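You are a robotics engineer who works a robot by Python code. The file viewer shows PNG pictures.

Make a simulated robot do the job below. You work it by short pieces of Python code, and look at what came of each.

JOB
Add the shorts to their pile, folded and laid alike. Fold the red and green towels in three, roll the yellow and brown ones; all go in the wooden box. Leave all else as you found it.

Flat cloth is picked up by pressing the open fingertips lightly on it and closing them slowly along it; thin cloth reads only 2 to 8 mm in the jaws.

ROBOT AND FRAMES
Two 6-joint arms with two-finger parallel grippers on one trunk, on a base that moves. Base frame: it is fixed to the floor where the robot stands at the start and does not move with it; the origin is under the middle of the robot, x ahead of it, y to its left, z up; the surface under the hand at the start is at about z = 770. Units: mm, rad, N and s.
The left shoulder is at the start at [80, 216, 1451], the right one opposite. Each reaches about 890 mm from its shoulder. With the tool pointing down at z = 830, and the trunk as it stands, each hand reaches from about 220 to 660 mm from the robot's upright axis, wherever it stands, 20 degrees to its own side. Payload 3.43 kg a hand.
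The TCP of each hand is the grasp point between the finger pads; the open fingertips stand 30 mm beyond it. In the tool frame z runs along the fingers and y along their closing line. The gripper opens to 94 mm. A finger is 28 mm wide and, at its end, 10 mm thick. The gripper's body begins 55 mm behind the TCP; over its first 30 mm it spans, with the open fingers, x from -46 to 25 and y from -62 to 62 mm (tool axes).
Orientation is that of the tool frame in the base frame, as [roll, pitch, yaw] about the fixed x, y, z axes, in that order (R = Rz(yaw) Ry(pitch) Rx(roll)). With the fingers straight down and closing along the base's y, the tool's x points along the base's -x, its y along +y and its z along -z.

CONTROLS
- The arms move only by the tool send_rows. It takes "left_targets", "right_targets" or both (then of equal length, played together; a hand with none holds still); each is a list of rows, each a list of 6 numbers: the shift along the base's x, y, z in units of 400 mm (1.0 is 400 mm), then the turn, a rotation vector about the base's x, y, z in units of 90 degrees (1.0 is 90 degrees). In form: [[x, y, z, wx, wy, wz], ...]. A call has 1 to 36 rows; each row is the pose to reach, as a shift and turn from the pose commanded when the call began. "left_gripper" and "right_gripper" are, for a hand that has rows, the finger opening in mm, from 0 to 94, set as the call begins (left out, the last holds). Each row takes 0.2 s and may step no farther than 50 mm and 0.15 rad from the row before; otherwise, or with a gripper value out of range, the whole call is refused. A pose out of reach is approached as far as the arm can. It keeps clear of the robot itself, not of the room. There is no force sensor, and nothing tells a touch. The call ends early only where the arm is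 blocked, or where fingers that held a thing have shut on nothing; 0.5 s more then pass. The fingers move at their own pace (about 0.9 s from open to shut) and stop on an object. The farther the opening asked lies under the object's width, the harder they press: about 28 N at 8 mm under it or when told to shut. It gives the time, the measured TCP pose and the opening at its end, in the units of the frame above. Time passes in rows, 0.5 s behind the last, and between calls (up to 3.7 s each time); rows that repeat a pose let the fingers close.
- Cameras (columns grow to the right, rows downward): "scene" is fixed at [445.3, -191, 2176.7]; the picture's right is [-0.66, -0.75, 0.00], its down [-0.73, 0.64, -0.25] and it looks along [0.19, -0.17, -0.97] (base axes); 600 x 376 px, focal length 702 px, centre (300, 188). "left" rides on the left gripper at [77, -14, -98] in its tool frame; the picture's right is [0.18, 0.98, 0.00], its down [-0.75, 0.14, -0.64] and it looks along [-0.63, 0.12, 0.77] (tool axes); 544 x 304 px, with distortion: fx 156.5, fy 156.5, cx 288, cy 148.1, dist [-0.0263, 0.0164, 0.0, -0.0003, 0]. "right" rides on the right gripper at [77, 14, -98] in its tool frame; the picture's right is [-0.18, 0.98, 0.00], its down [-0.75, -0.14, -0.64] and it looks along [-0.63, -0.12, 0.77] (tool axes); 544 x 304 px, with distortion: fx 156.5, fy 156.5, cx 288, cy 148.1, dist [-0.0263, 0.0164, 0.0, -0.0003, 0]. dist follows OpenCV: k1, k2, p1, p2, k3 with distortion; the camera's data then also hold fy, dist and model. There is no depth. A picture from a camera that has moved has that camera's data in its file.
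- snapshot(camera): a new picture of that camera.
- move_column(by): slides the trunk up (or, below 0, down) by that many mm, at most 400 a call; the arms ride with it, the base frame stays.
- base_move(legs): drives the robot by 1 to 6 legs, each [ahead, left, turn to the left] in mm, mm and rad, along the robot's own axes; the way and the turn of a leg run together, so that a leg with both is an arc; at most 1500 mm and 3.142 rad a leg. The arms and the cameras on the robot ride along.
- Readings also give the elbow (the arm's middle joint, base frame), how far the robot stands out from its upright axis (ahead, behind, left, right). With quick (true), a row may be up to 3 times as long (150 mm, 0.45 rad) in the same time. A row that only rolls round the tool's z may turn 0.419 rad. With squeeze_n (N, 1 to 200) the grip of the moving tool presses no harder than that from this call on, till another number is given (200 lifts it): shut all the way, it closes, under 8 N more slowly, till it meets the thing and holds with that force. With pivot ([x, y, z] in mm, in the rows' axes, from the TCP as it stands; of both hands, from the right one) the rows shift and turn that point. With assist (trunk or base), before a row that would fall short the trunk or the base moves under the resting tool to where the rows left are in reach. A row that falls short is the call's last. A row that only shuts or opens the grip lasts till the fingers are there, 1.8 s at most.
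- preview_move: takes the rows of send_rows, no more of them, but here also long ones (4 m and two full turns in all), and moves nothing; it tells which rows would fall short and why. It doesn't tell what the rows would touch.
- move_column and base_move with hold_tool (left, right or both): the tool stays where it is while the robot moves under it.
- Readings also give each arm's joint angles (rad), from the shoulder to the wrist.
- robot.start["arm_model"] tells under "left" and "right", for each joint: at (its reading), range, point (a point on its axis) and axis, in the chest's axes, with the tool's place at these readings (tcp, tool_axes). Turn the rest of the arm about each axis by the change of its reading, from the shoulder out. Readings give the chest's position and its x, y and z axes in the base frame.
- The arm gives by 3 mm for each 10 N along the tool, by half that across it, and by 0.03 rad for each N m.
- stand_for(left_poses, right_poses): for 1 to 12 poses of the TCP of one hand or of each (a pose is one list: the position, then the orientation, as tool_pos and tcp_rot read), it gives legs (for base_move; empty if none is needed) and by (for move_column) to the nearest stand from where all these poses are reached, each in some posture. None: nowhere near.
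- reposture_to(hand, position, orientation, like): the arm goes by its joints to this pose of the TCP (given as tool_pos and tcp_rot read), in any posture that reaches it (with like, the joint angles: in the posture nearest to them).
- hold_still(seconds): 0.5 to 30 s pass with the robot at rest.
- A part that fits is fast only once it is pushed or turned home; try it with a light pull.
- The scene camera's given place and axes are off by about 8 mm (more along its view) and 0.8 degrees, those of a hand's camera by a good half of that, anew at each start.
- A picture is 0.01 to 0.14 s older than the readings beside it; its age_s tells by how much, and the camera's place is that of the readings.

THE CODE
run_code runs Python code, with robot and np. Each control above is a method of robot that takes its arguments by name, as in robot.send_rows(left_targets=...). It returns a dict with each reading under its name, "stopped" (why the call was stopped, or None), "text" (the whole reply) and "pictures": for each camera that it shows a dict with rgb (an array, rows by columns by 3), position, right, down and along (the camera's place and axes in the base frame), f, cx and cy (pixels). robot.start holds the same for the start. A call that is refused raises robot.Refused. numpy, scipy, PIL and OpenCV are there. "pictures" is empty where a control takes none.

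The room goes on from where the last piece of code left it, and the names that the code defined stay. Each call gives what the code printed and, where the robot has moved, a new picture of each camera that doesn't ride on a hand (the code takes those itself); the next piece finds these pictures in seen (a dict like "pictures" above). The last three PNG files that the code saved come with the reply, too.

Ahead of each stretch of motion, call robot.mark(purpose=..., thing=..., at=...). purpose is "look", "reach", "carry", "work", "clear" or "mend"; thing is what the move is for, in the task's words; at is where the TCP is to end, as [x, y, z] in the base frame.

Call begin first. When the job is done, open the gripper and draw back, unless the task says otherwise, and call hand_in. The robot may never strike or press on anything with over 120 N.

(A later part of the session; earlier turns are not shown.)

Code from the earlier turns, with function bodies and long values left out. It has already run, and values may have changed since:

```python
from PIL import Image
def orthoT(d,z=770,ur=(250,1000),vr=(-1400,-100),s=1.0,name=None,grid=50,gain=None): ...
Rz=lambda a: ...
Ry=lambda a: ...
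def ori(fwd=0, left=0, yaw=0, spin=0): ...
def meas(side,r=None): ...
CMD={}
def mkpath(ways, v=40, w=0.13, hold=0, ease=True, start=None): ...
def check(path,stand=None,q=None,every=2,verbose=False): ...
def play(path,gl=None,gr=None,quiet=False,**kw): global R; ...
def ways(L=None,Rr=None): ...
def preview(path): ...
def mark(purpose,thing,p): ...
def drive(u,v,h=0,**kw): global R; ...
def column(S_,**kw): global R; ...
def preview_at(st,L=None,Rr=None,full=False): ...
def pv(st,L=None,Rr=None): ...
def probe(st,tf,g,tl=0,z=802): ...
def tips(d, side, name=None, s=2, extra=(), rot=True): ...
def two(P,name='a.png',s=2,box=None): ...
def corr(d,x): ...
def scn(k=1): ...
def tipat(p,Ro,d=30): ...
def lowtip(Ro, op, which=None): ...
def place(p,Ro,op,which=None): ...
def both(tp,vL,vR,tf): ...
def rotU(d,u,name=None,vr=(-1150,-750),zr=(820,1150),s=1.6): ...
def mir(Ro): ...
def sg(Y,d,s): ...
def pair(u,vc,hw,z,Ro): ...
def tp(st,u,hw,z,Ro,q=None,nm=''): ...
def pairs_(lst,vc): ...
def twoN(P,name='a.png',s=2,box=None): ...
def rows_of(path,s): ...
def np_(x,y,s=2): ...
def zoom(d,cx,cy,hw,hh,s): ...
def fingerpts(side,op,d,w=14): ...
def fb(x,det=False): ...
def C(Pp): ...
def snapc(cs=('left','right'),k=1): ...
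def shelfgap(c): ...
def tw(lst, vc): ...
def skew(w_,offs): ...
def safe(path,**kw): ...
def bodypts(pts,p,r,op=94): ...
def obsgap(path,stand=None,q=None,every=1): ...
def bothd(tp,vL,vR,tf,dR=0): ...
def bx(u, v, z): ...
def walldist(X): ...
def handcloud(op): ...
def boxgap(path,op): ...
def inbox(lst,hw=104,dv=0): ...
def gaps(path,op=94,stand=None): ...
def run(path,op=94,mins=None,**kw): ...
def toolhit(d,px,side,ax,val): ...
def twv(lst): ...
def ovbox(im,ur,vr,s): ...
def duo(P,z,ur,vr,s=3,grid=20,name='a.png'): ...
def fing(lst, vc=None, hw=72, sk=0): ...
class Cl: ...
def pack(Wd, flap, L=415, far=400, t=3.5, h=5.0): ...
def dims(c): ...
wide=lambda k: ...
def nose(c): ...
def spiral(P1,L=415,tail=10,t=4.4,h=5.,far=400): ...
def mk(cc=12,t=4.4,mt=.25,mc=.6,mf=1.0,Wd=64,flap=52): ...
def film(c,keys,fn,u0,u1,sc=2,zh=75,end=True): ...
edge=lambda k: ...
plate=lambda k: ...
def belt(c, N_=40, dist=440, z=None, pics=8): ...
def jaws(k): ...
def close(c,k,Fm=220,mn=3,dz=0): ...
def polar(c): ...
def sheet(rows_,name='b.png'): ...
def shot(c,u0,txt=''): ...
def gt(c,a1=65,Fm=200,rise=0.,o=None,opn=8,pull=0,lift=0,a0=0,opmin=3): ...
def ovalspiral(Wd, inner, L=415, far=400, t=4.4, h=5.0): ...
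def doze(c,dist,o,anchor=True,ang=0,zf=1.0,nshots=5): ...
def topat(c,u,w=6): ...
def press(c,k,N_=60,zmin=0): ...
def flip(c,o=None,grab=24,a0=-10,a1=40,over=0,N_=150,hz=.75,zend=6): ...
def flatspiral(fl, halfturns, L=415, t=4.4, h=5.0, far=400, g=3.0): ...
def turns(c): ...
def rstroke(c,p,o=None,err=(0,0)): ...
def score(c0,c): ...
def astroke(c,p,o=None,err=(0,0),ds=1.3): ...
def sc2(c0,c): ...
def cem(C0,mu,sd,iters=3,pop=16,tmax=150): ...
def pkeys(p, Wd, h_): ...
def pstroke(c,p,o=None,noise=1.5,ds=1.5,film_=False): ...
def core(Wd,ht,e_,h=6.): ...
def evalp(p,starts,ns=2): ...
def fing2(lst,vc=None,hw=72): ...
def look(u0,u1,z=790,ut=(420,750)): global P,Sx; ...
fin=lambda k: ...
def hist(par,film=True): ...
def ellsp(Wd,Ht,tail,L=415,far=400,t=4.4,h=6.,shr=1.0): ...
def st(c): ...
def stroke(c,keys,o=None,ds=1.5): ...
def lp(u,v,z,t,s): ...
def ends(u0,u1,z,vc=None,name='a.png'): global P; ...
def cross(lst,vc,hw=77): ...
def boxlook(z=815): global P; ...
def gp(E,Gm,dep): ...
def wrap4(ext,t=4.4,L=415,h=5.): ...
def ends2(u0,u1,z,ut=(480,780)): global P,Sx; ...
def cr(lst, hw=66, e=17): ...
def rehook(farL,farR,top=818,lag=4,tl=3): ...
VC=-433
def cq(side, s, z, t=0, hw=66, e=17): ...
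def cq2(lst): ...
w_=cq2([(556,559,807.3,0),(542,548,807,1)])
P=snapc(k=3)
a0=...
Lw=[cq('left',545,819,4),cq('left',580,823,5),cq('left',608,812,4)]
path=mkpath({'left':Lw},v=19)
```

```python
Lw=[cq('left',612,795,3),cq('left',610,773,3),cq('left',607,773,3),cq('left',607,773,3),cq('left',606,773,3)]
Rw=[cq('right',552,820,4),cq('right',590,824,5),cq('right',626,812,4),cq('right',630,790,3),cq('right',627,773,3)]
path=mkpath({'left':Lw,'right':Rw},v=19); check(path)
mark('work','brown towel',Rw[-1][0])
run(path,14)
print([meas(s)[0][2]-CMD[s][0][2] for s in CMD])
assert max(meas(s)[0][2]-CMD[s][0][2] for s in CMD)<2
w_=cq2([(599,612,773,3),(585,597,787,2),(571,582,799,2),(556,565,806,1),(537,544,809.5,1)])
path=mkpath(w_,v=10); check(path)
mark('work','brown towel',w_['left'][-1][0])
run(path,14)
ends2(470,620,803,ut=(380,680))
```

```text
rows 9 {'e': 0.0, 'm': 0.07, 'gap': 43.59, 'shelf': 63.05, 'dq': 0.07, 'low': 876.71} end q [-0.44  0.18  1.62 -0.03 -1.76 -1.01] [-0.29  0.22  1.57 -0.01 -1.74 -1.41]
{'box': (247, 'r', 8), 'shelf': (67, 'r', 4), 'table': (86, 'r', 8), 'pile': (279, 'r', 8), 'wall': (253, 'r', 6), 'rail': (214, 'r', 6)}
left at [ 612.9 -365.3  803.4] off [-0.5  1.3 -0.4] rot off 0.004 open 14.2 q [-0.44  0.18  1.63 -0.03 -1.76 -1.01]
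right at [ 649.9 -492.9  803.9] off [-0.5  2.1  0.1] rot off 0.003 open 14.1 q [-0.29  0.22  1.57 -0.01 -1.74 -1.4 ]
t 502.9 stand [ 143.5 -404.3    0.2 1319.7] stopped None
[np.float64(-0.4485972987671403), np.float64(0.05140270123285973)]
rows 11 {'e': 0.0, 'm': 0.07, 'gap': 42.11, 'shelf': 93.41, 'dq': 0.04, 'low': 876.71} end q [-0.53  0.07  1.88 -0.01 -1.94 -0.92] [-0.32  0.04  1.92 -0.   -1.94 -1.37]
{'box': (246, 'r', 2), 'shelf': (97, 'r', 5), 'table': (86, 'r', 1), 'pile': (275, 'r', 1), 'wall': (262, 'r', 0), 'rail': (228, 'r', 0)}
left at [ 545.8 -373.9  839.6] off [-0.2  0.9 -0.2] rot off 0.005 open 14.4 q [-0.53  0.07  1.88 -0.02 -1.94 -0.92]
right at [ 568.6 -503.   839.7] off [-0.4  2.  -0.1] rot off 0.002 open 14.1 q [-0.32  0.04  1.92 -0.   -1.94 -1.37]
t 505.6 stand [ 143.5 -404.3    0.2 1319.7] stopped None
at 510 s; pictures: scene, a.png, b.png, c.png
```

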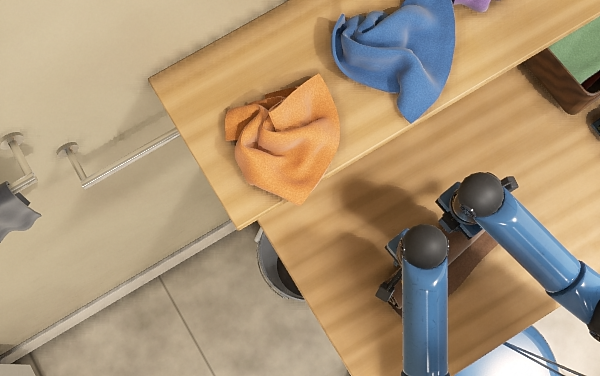

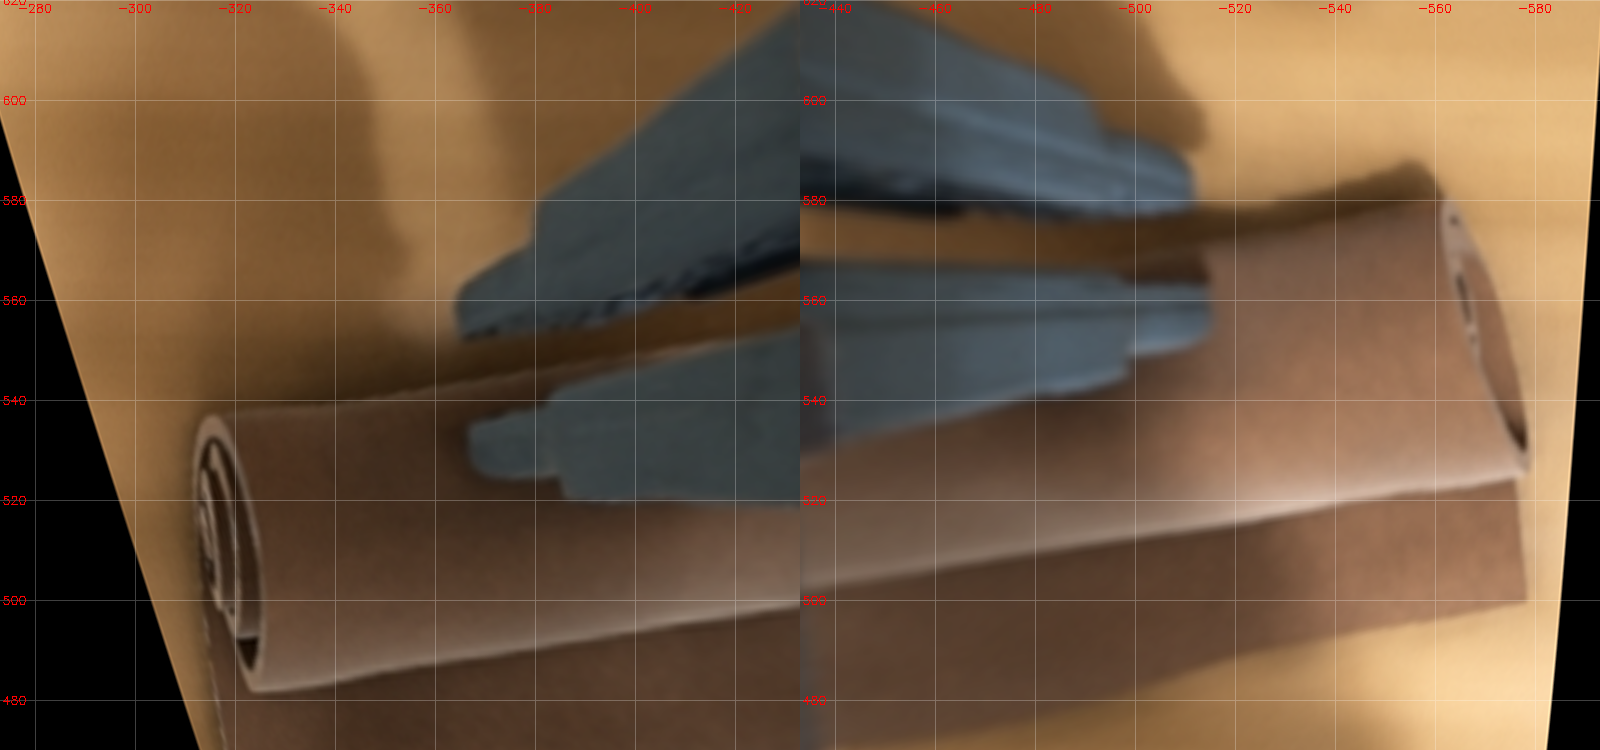

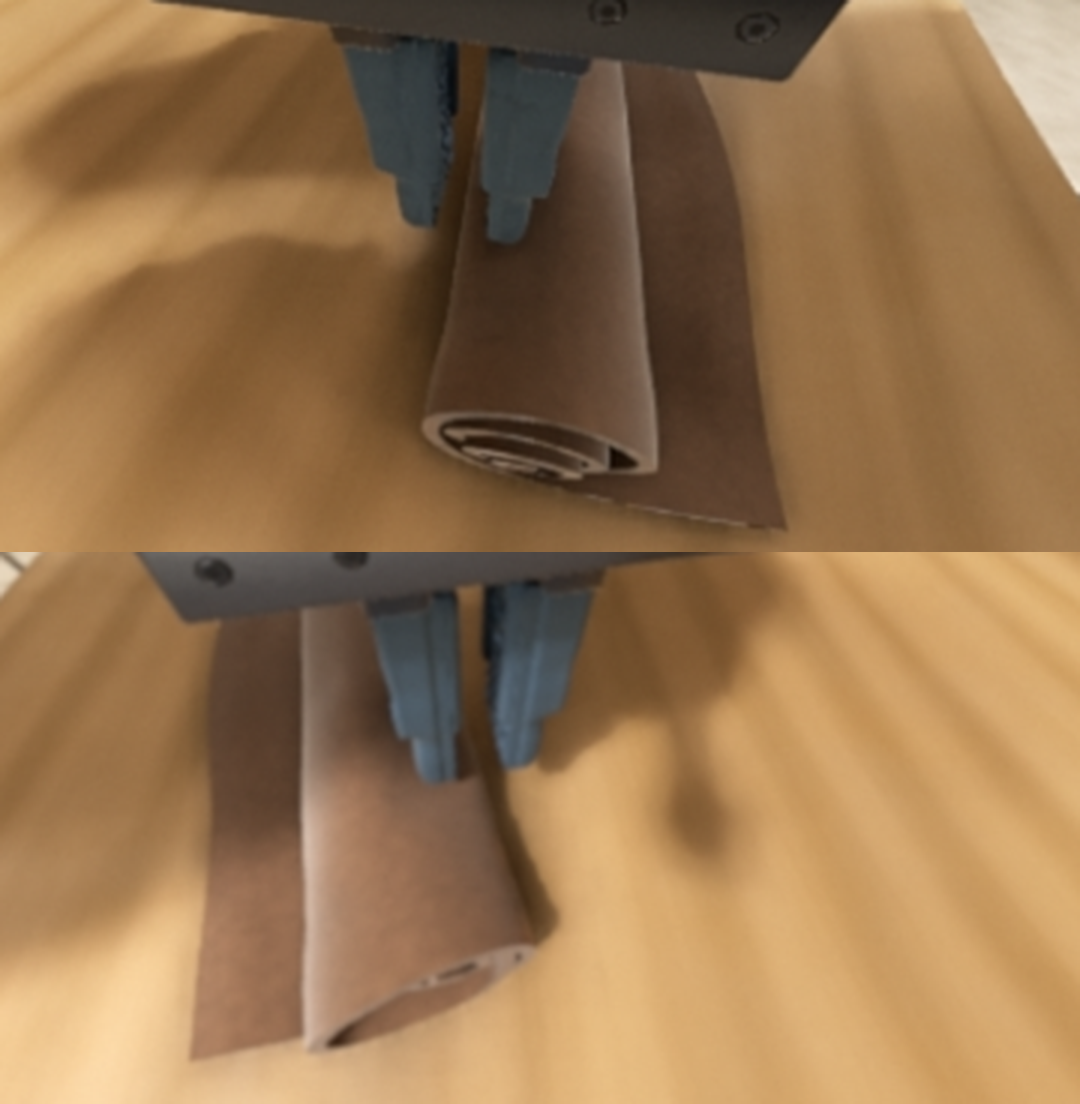

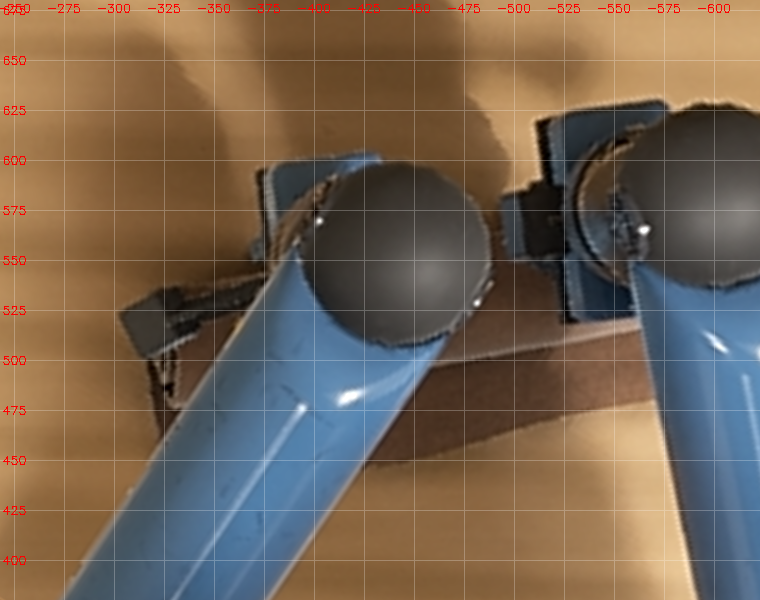

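```python
w_=cq2([(518,523,811,1.5),(497,500,811.5,1.5)])
path=mkpath(w_,v=10); check(path)
mark('work','brown towel',w_['left'][-1][0])
run(path,14)
VC=-448
ends2(440,590,803,ut=(360,660))
```

```text
rows 6 {'e': 0.0, 'm': 0.05, 'gap': 41.95, 'shelf': 112.67, 'dq': 0.03, 'low': 900.75} end q [-0.61 -0.02  1.99 -0.02 -1.95 -0.85] [-0.35 -0.08  2.05 -0.01 -1.95 -1.34]
{'box': (250, 'r', 0), 'shelf': (117, 'r', 0), 'table': (124, 'l', 0), 'pile': (273, 'r', 5), 'wall': (341, 'r', 0), 'rail': (291, 'r', 0)}
left at [ 505.7 -378.6  841.2] off [-0.3  1.1 -0.7] rot off 0.003 open 14.4 q [-0.61 -0.02  1.99 -0.02 -1.95 -0.85]
right at [ 524.5 -508.3  841.4] off [-0.6  2.1 -0.5] rot off 0.003 open 14.1 q [-0.35 -0.08  2.05 -0.   -1.95 -1.34]
t 511.7 stand [ 143.5 -404.2    0.2 1319.7] stopped None
at 512 s; pictures: scene, a.png, b.png, c.png
```

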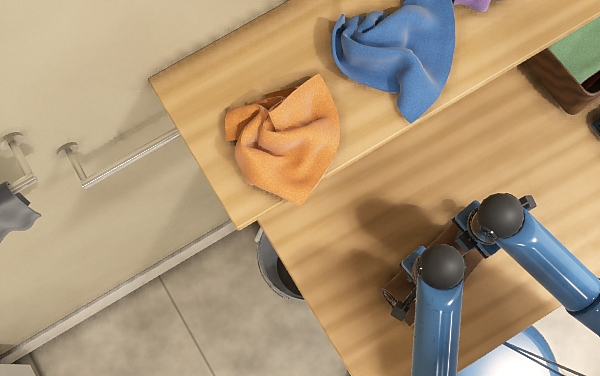

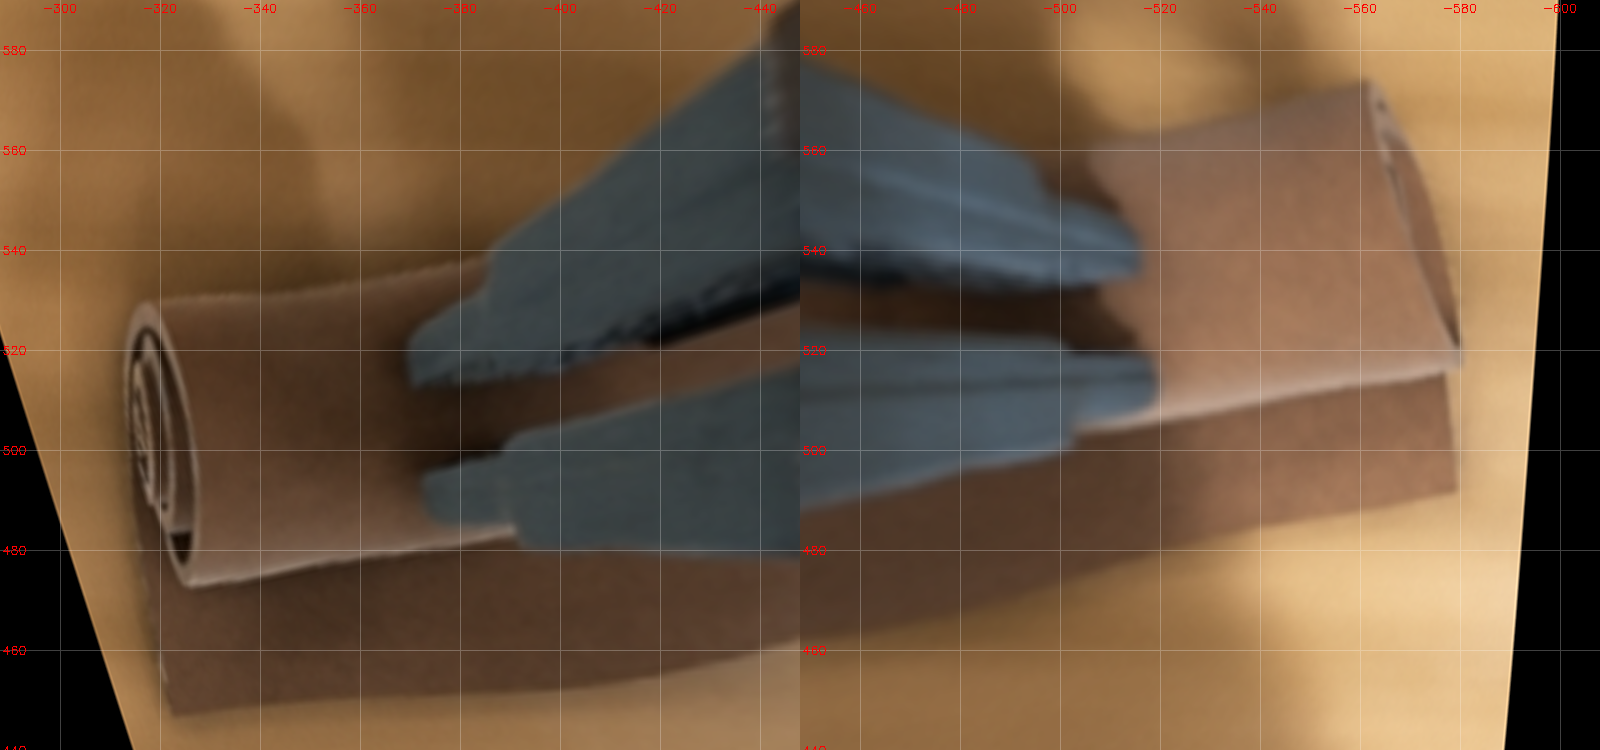

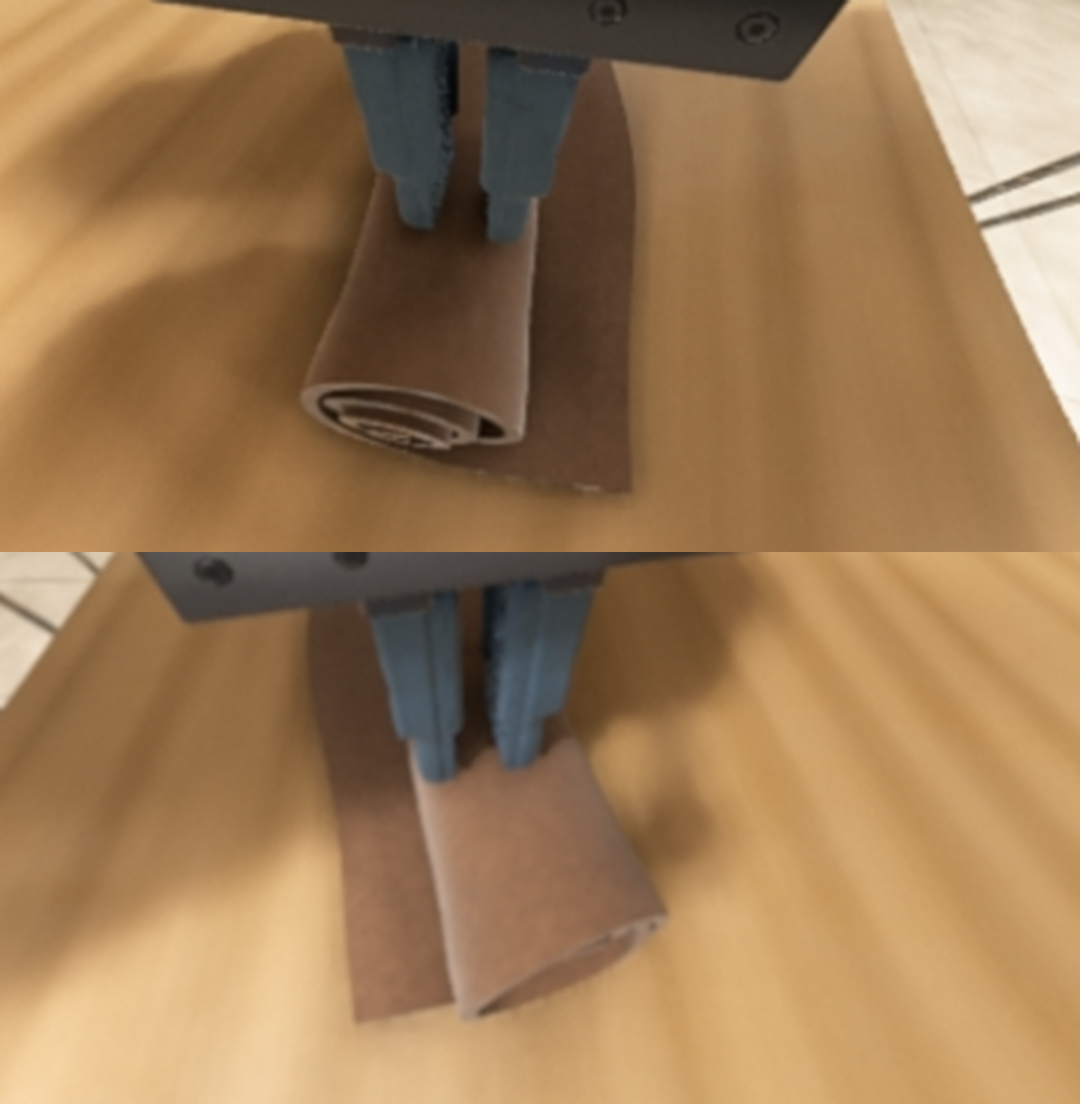

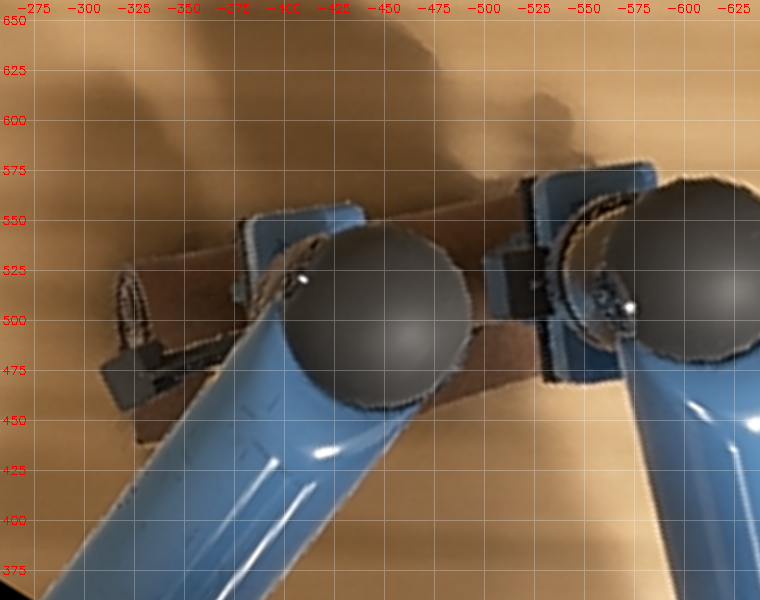

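```python
PSI=9.5; O2=np.array([521.,-446.])
def jw(side,s,z,t=0,hw=75):
    # jaw centre at s (0 = roll's middle), tips at z
    sg_=1 if side=='left' else -1; o_=Rz(PSI)@ori(fwd=t,spin=-90*sg_)
    p=np.r_[O2,0]+Rz(PSI)@np.array([s,sg_*hw,z]); return (tipat(p,o_),o_)
def jw2(lst): return ways([jw('left',a,z,t) for a,b,z,t in lst],[jw('right',b,z,t) for a,b,z,t in lst])
print([(s_,tipat(CMD[s_][0],CMD[s_][1],-30).round(1)) for s_ in CMD])
# first lift clear, then open
up={s_:[(CMD[s_][0]+[0,0,9],Ry(-3)@CMD[s_][1])] for s_ in CMD}
w_=jw2([(-3,-1,824,4),(3,5,816,2)])
path=mkpath({s_:up[s_]+w_[s_] for s_ in up},v=8); check(path)
end_=jw2([(-85,-83,804,4)]); check(end_)
mark('reach','brown towel',w_['left'][-1][0])
run(path,94,gl=94,gr=94)
ends2(440,600,797,ut=(360,660))
```

```text
[('left', array([ 506.8, -379.6,  811.9])), ('right', array([ 525.9, -510.3,  811.9]))]
rows 6 {'e': 0.0, 'm': 0.04, 'gap': 41.95, 'shelf': 133.6, 'dq': 0.03, 'low': 900.67} end q [-0.58 -0.02  2.   -0.03 -1.96 -0.83] [-0.31 -0.06  2.04 -0.01 -1.95 -1.43]
rows 1 {'e': 0.0, 'm': 0.1, 'gap': 59.92, 'shelf': 223.69, 'dq': 0.13, 'low': 902.33} end q [-0.83 -0.2   2.14 -0.06 -1.9  -0.6 ] [-0.37 -0.33  2.25 -0.01 -1.85 -1.37]
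{'box': (244, 'r', 5), 'shelf': (138, 'r', 5), 'table': (128, 'r', 0), 'pile': (267, 'r', 4), 'wall': (364, 'r', 5), 'rail': (320, 'r', 5)}
left at [ 510.1 -370.5  845.7] off [-0.4  1.2 -0.3] rot off 0.004 open 94.1 q [-0.58 -0.02  2.01 -0.03 -1.96 -0.83]
right at [ 536.9 -517.6  845.7] off [-0.4  1.7 -0.3] rot off 0.006 open 93.8 q [-0.31 -0.05  2.04 -0.   -1.96 -1.42]
t 513.3 stand [ 143.7 -404.1    0.2 1319.7] stopped None
at 514 s; pictures: scene, a.png, b.png, c.png
```

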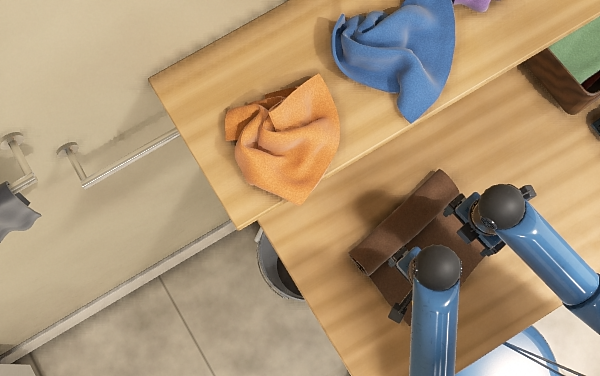

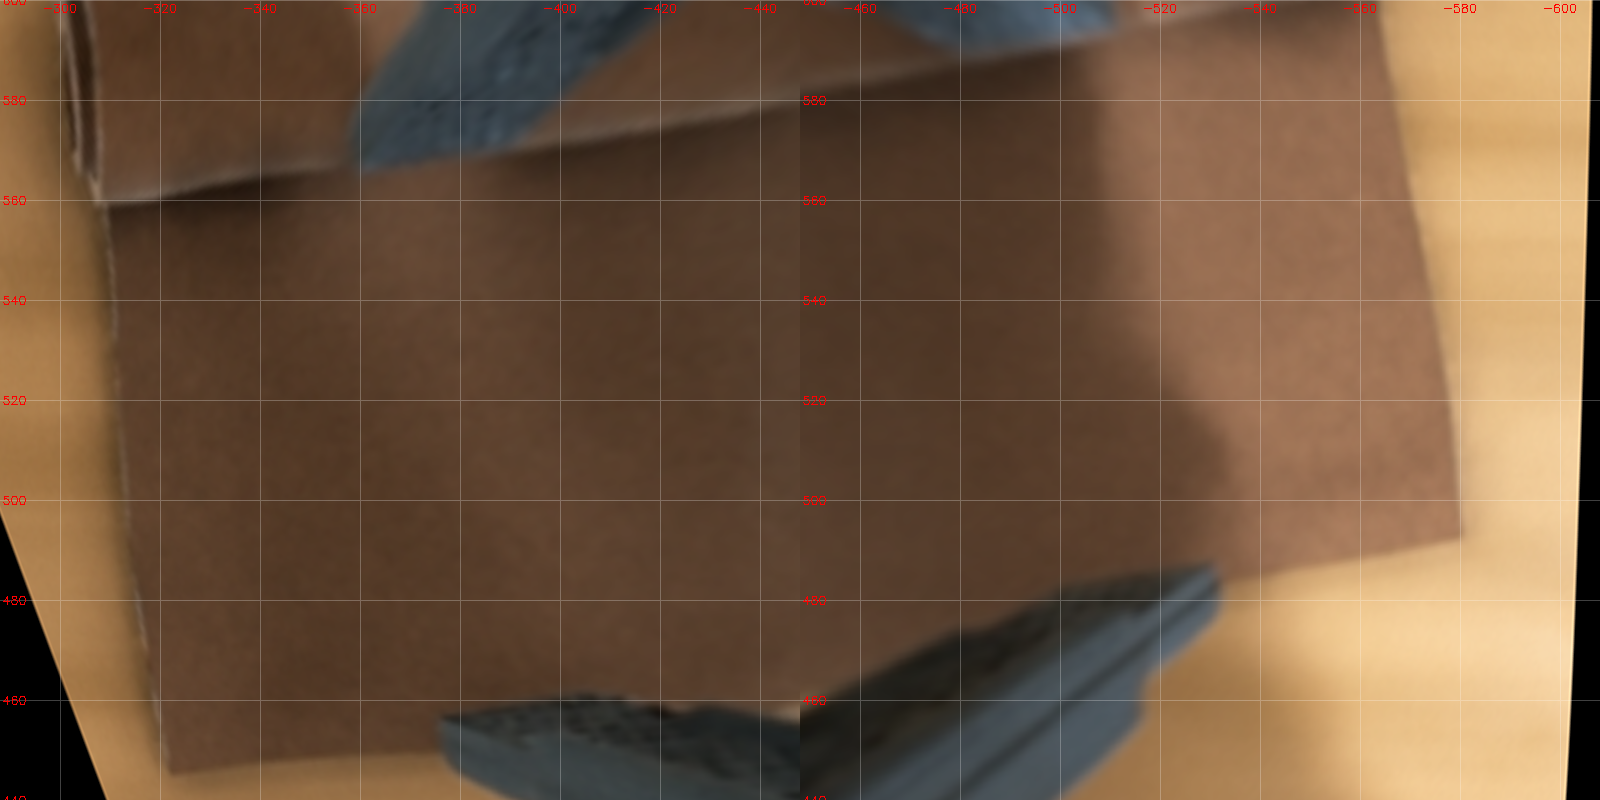

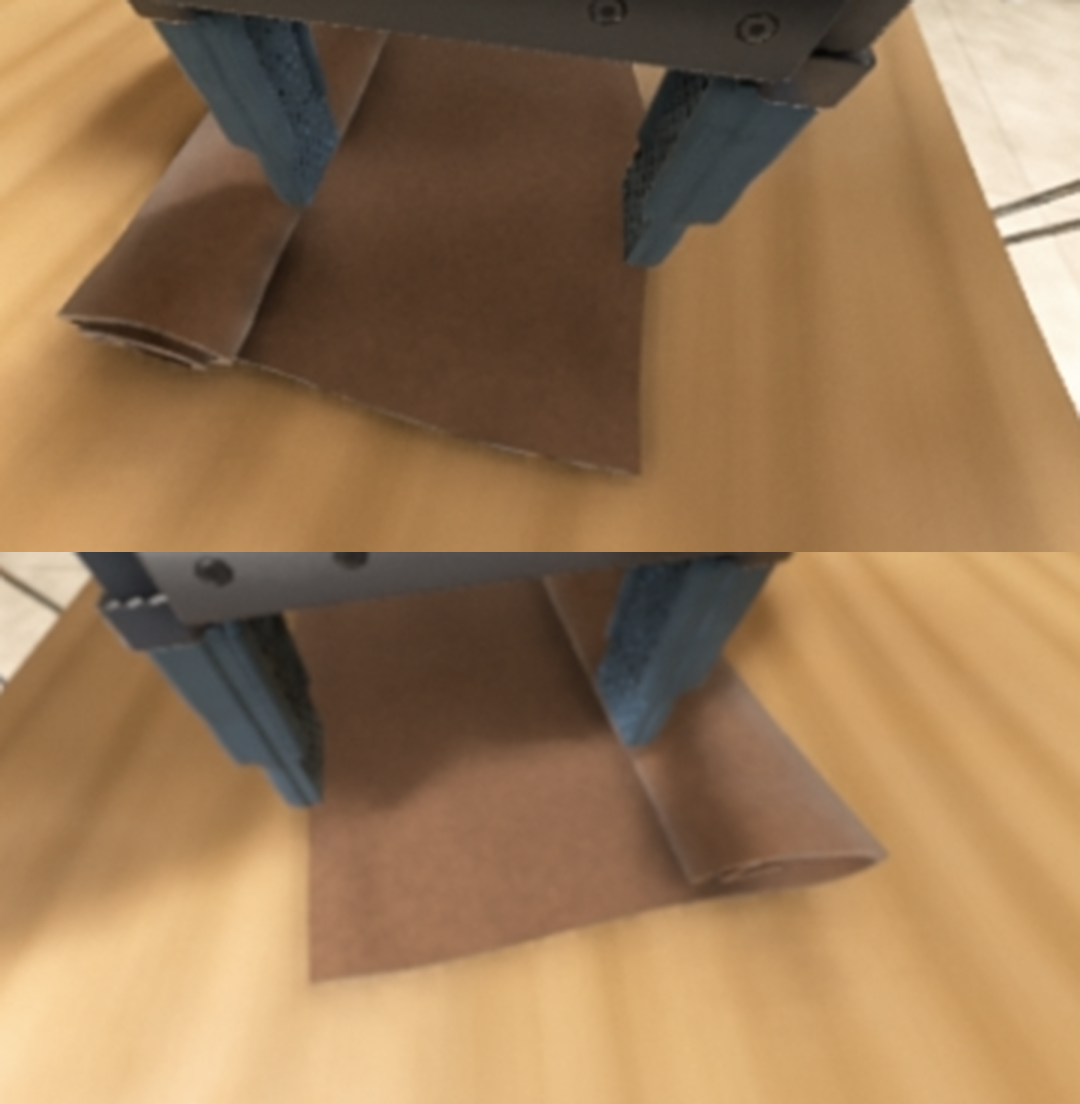

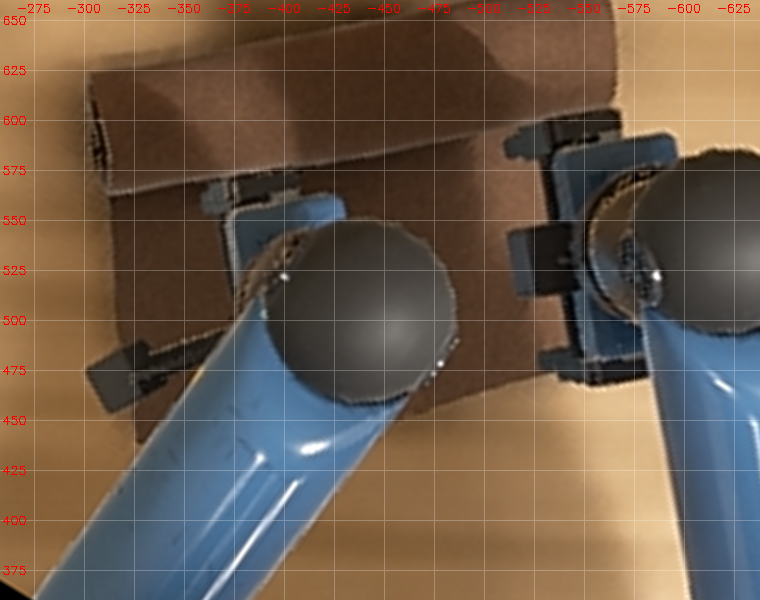

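```python
Sx=scn(5); orthoT(Sx,z=785,ur=(530,710),vr=(-600,-270),s=4,grid=20,name='a.png');
```

```text
at 514 s; pictures: a.png
```

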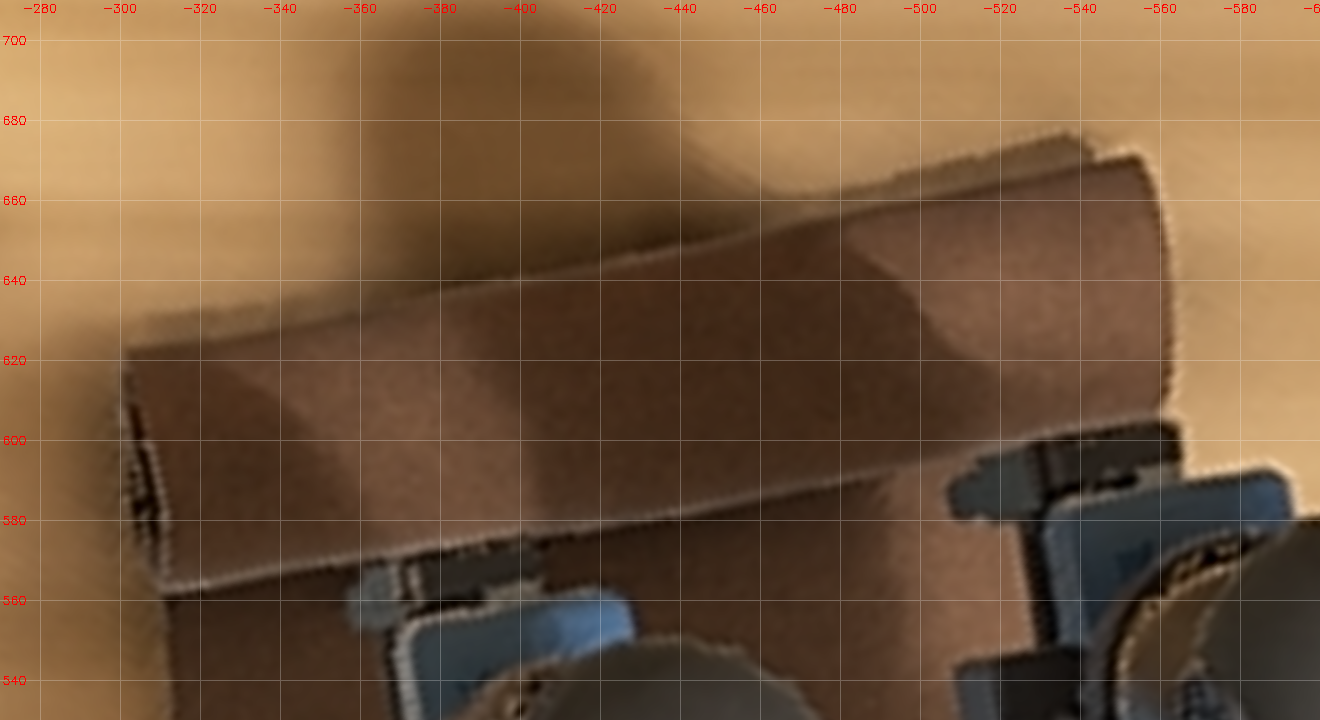

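```python
PSI=9.5; O_=np.array([630.,-429.])
w_=cq2([(575,575,821,5),(630,632,820,4),(655,657,800,3),(654,656,773,3)])
path=mkpath(w_,v=22); check(path)
mark('mend','brown towel',w_['left'][-1][0])
run(path,60,gl=14,gr=14)
assert max(meas(s)[0][2]-CMD[s][0][2] for s in CMD)<2
w_=cq2([(644,645,773,3),(630,631,787,2),(616,617,798,1),(600,600,804,0),(582,581,807,0),(556,555,807.8,1)])
path=mkpath(w_,v=11); check(path)
mark('work','brown towel',w_['left'][-1][0])
run(path,14)
VC=-440
ends2(490,640,800,ut=(380,680))
```

```text
rows 10 {'e': 0.0, 'm': 0.05, 'gap': 40.68, 'shelf': 52.84, 'dq': 0.09, 'low': 876.71} end q [-0.39  0.29  1.48 -0.03 -1.72 -1.03] [-0.28  0.31  1.44 -0.01 -1.7  -1.45]
{'box': (245, 'r', 0), 'shelf': (56, 'r', 6), 'table': (86, 'r', 9), 'pile': (271, 'r', 0), 'wall': (223, 'r', 7), 'rail': (184, 'r', 7)}
left at [ 657.4 -356.3  804.7] off [-0.6  1.1  0.9] rot off 0.003 open 13.6 q [-0.38  0.29  1.48 -0.03 -1.72 -1.03]
right at [ 681.3 -485.7  805. ] off [-0.4  1.5  1.2] rot off 0.005 open 13.6 q [-0.28  0.32  1.44 -0.   -1.71 -1.45]
t 516.1 stand [ 142.9 -404.     0.2 1319.8] stopped None
rows 12 {'e': 0.0, 'm': 0.08, 'gap': 41.92, 'shelf': 74.13, 'dq': 0.04, 'low': 876.71} end q [-0.51  0.11  1.83 -0.01 -1.92 -0.9 ] [-0.31  0.08  1.87 -0.   -1.93 -1.43]
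{'box': (248, 'r', 11), 'shelf': (77, 'r', 5), 'table': (86, 'r', 0), 'pile': (279, 'r', 11), 'wall': (230, 'r', 0), 'rail': (199, 'r', 0)}
left at [ 562.6 -371.9  837.2] off [ 0.2  1.5 -0.9] rot off 0.005 open 13.8 q [-0.51  0.1   1.84 -0.01 -1.92 -0.91]
right at [ 582.5 -501.6  837.5] off [-0.7  2.1 -0.6] rot off 0.007 open 13.6 q [-0.31  0.08  1.87  0.   -1.93 -1.42]
t 519.0 stand [ 143.7 -404.2    0.2 1319.7] stopped None
at 519 s; pictures: scene, a.png, b.png, c.png
```

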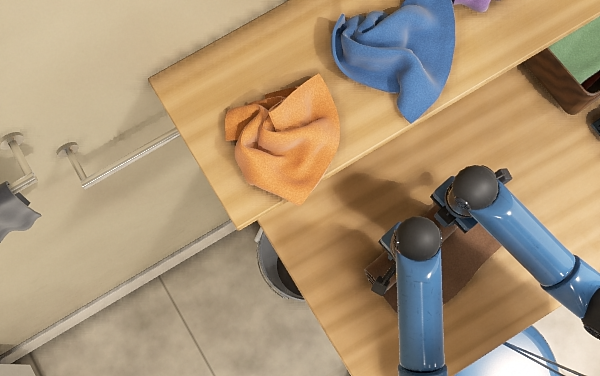

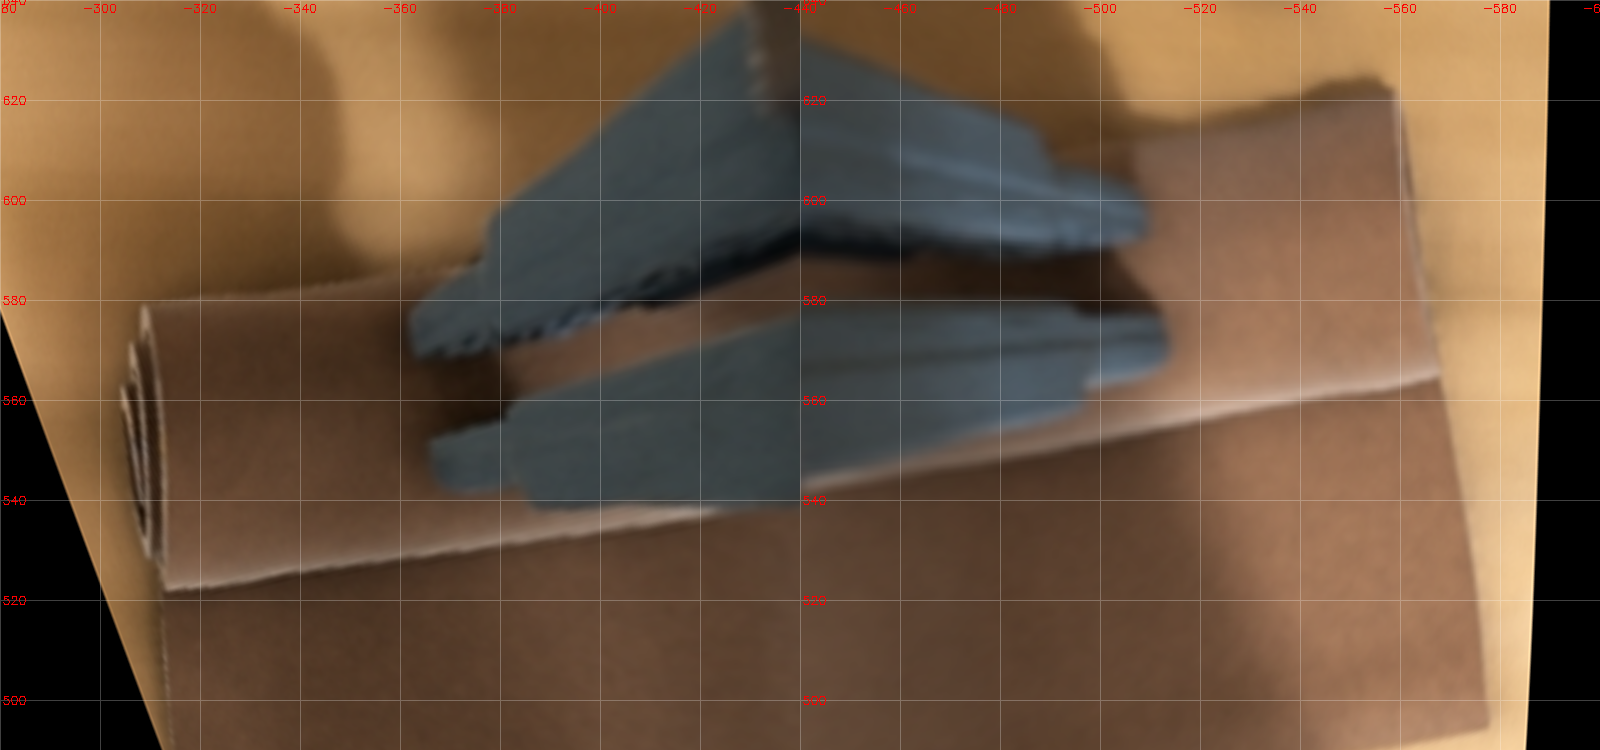

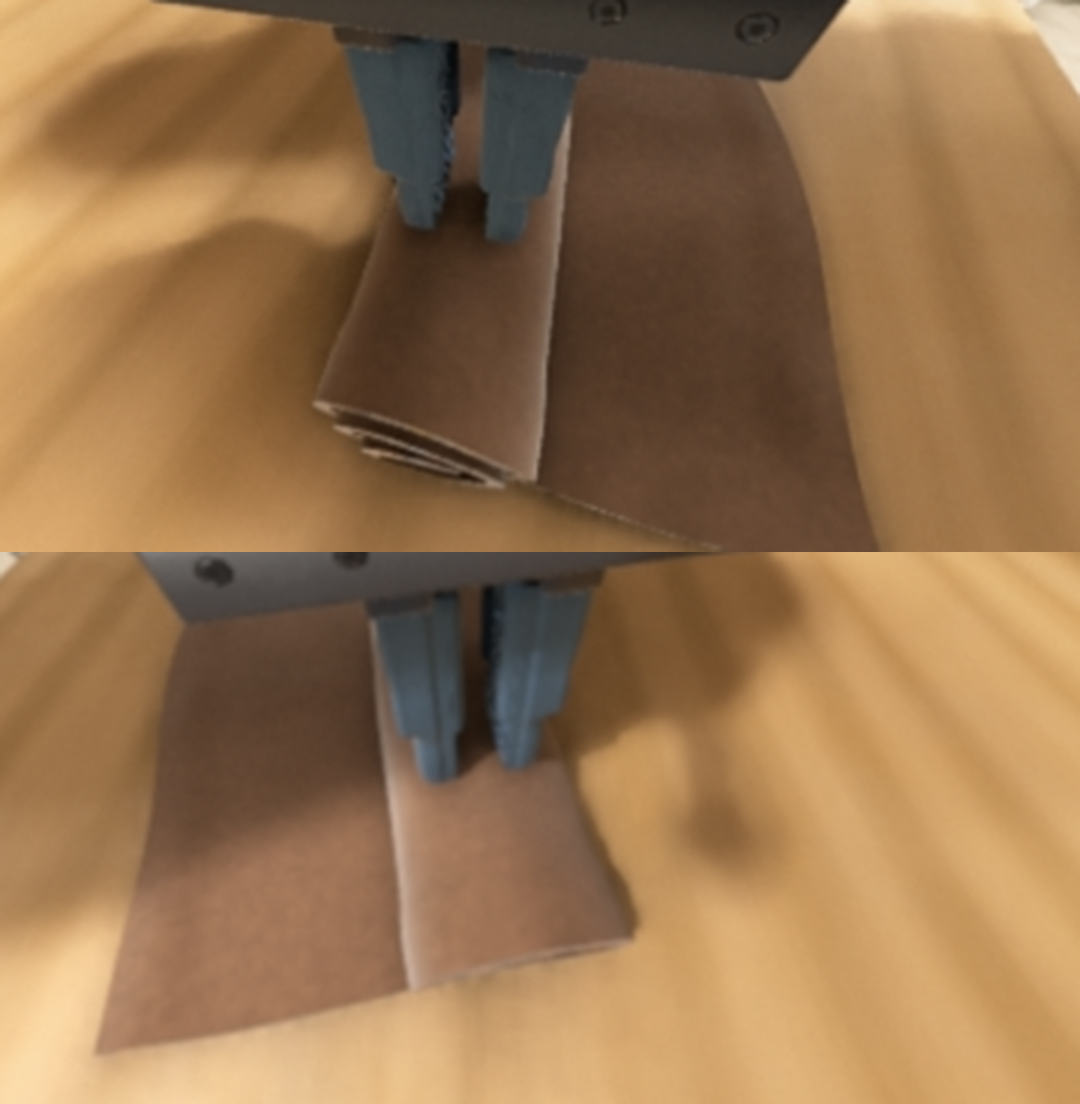

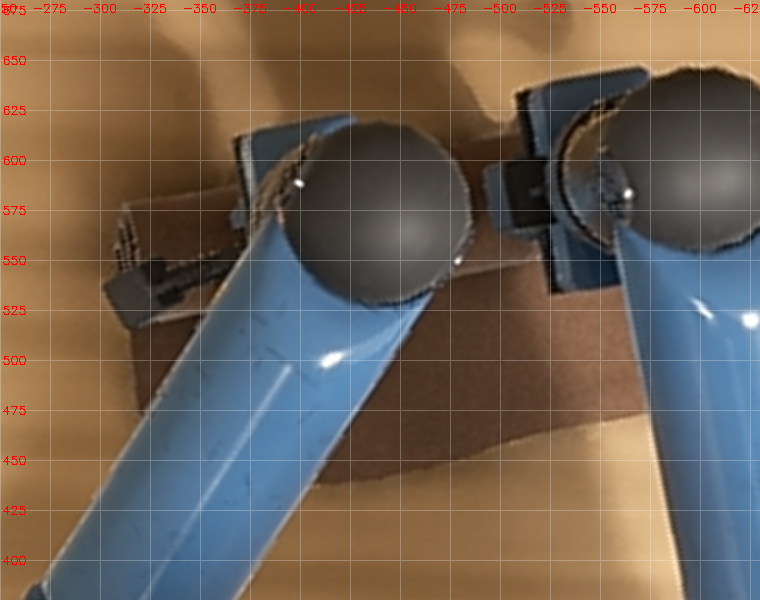

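```python
Lw=mkpath({'left':[cq('left',559,817,4),cq('left',585,819,4),cq('left',604,806,3),cq('left',605,788,2),cq('left',603,773.5,2),cq('left',598,773.5,2)]},v=19)['left']
hold_=cq('right',553,804,1)
Rw=mkpath({'right':[cq('right',558,817,4),cq('right',588,819,4),cq('right',610,806,3),cq('right',612,794,2)]},v=19,start={'right':hold_})['right']
Rp=[hold_]*(len(Lw)-1)+Rw; Lp=[CMD['left']]+Lw; Lp+= [Lp[-1]]*(len(Rp)-len(Lp))
path={'left':Lp,'right':Rp}; check(path)
mark('work','brown towel',Rp[-1][0])
run(path,14)
ends2(510,660,792,ut=(380,680))
```

```text
rows 12 {'e': 0.0, 'm': 0.08, 'gap': 42.01, 'shelf': 75.92, 'dq': 0.07, 'low': 877.02} end q [-0.45  0.17  1.64 -0.02 -1.78 -0.96] [-0.29  0.21  1.66 -0.   -1.83 -1.44]
{'box': (247, 'r', 0), 'shelf': (75, 'r', 9), 'table': (87, 'l', 11), 'pile': (277, 'r', 0), 'wall': (266, 'r', 11), 'rail': (224, 'r', 11)}
left at [ 603.2 -364.9  804.1] off [-0.1  1.6  0. ] rot off 0.005 open 13.8 q [-0.45  0.16  1.65 -0.02 -1.78 -0.96]
right at [ 638.6 -492.8  824. ] off [-0.3  1.7 -0.6] rot off 0.006 open 13.6 q [-0.29  0.21  1.65  0.   -1.83 -1.44]
t 521.8 stand [ 143.5 -404.3    0.2 1319.7] stopped None
at 522 s; pictures: scene, a.png, b.png, c.png
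```

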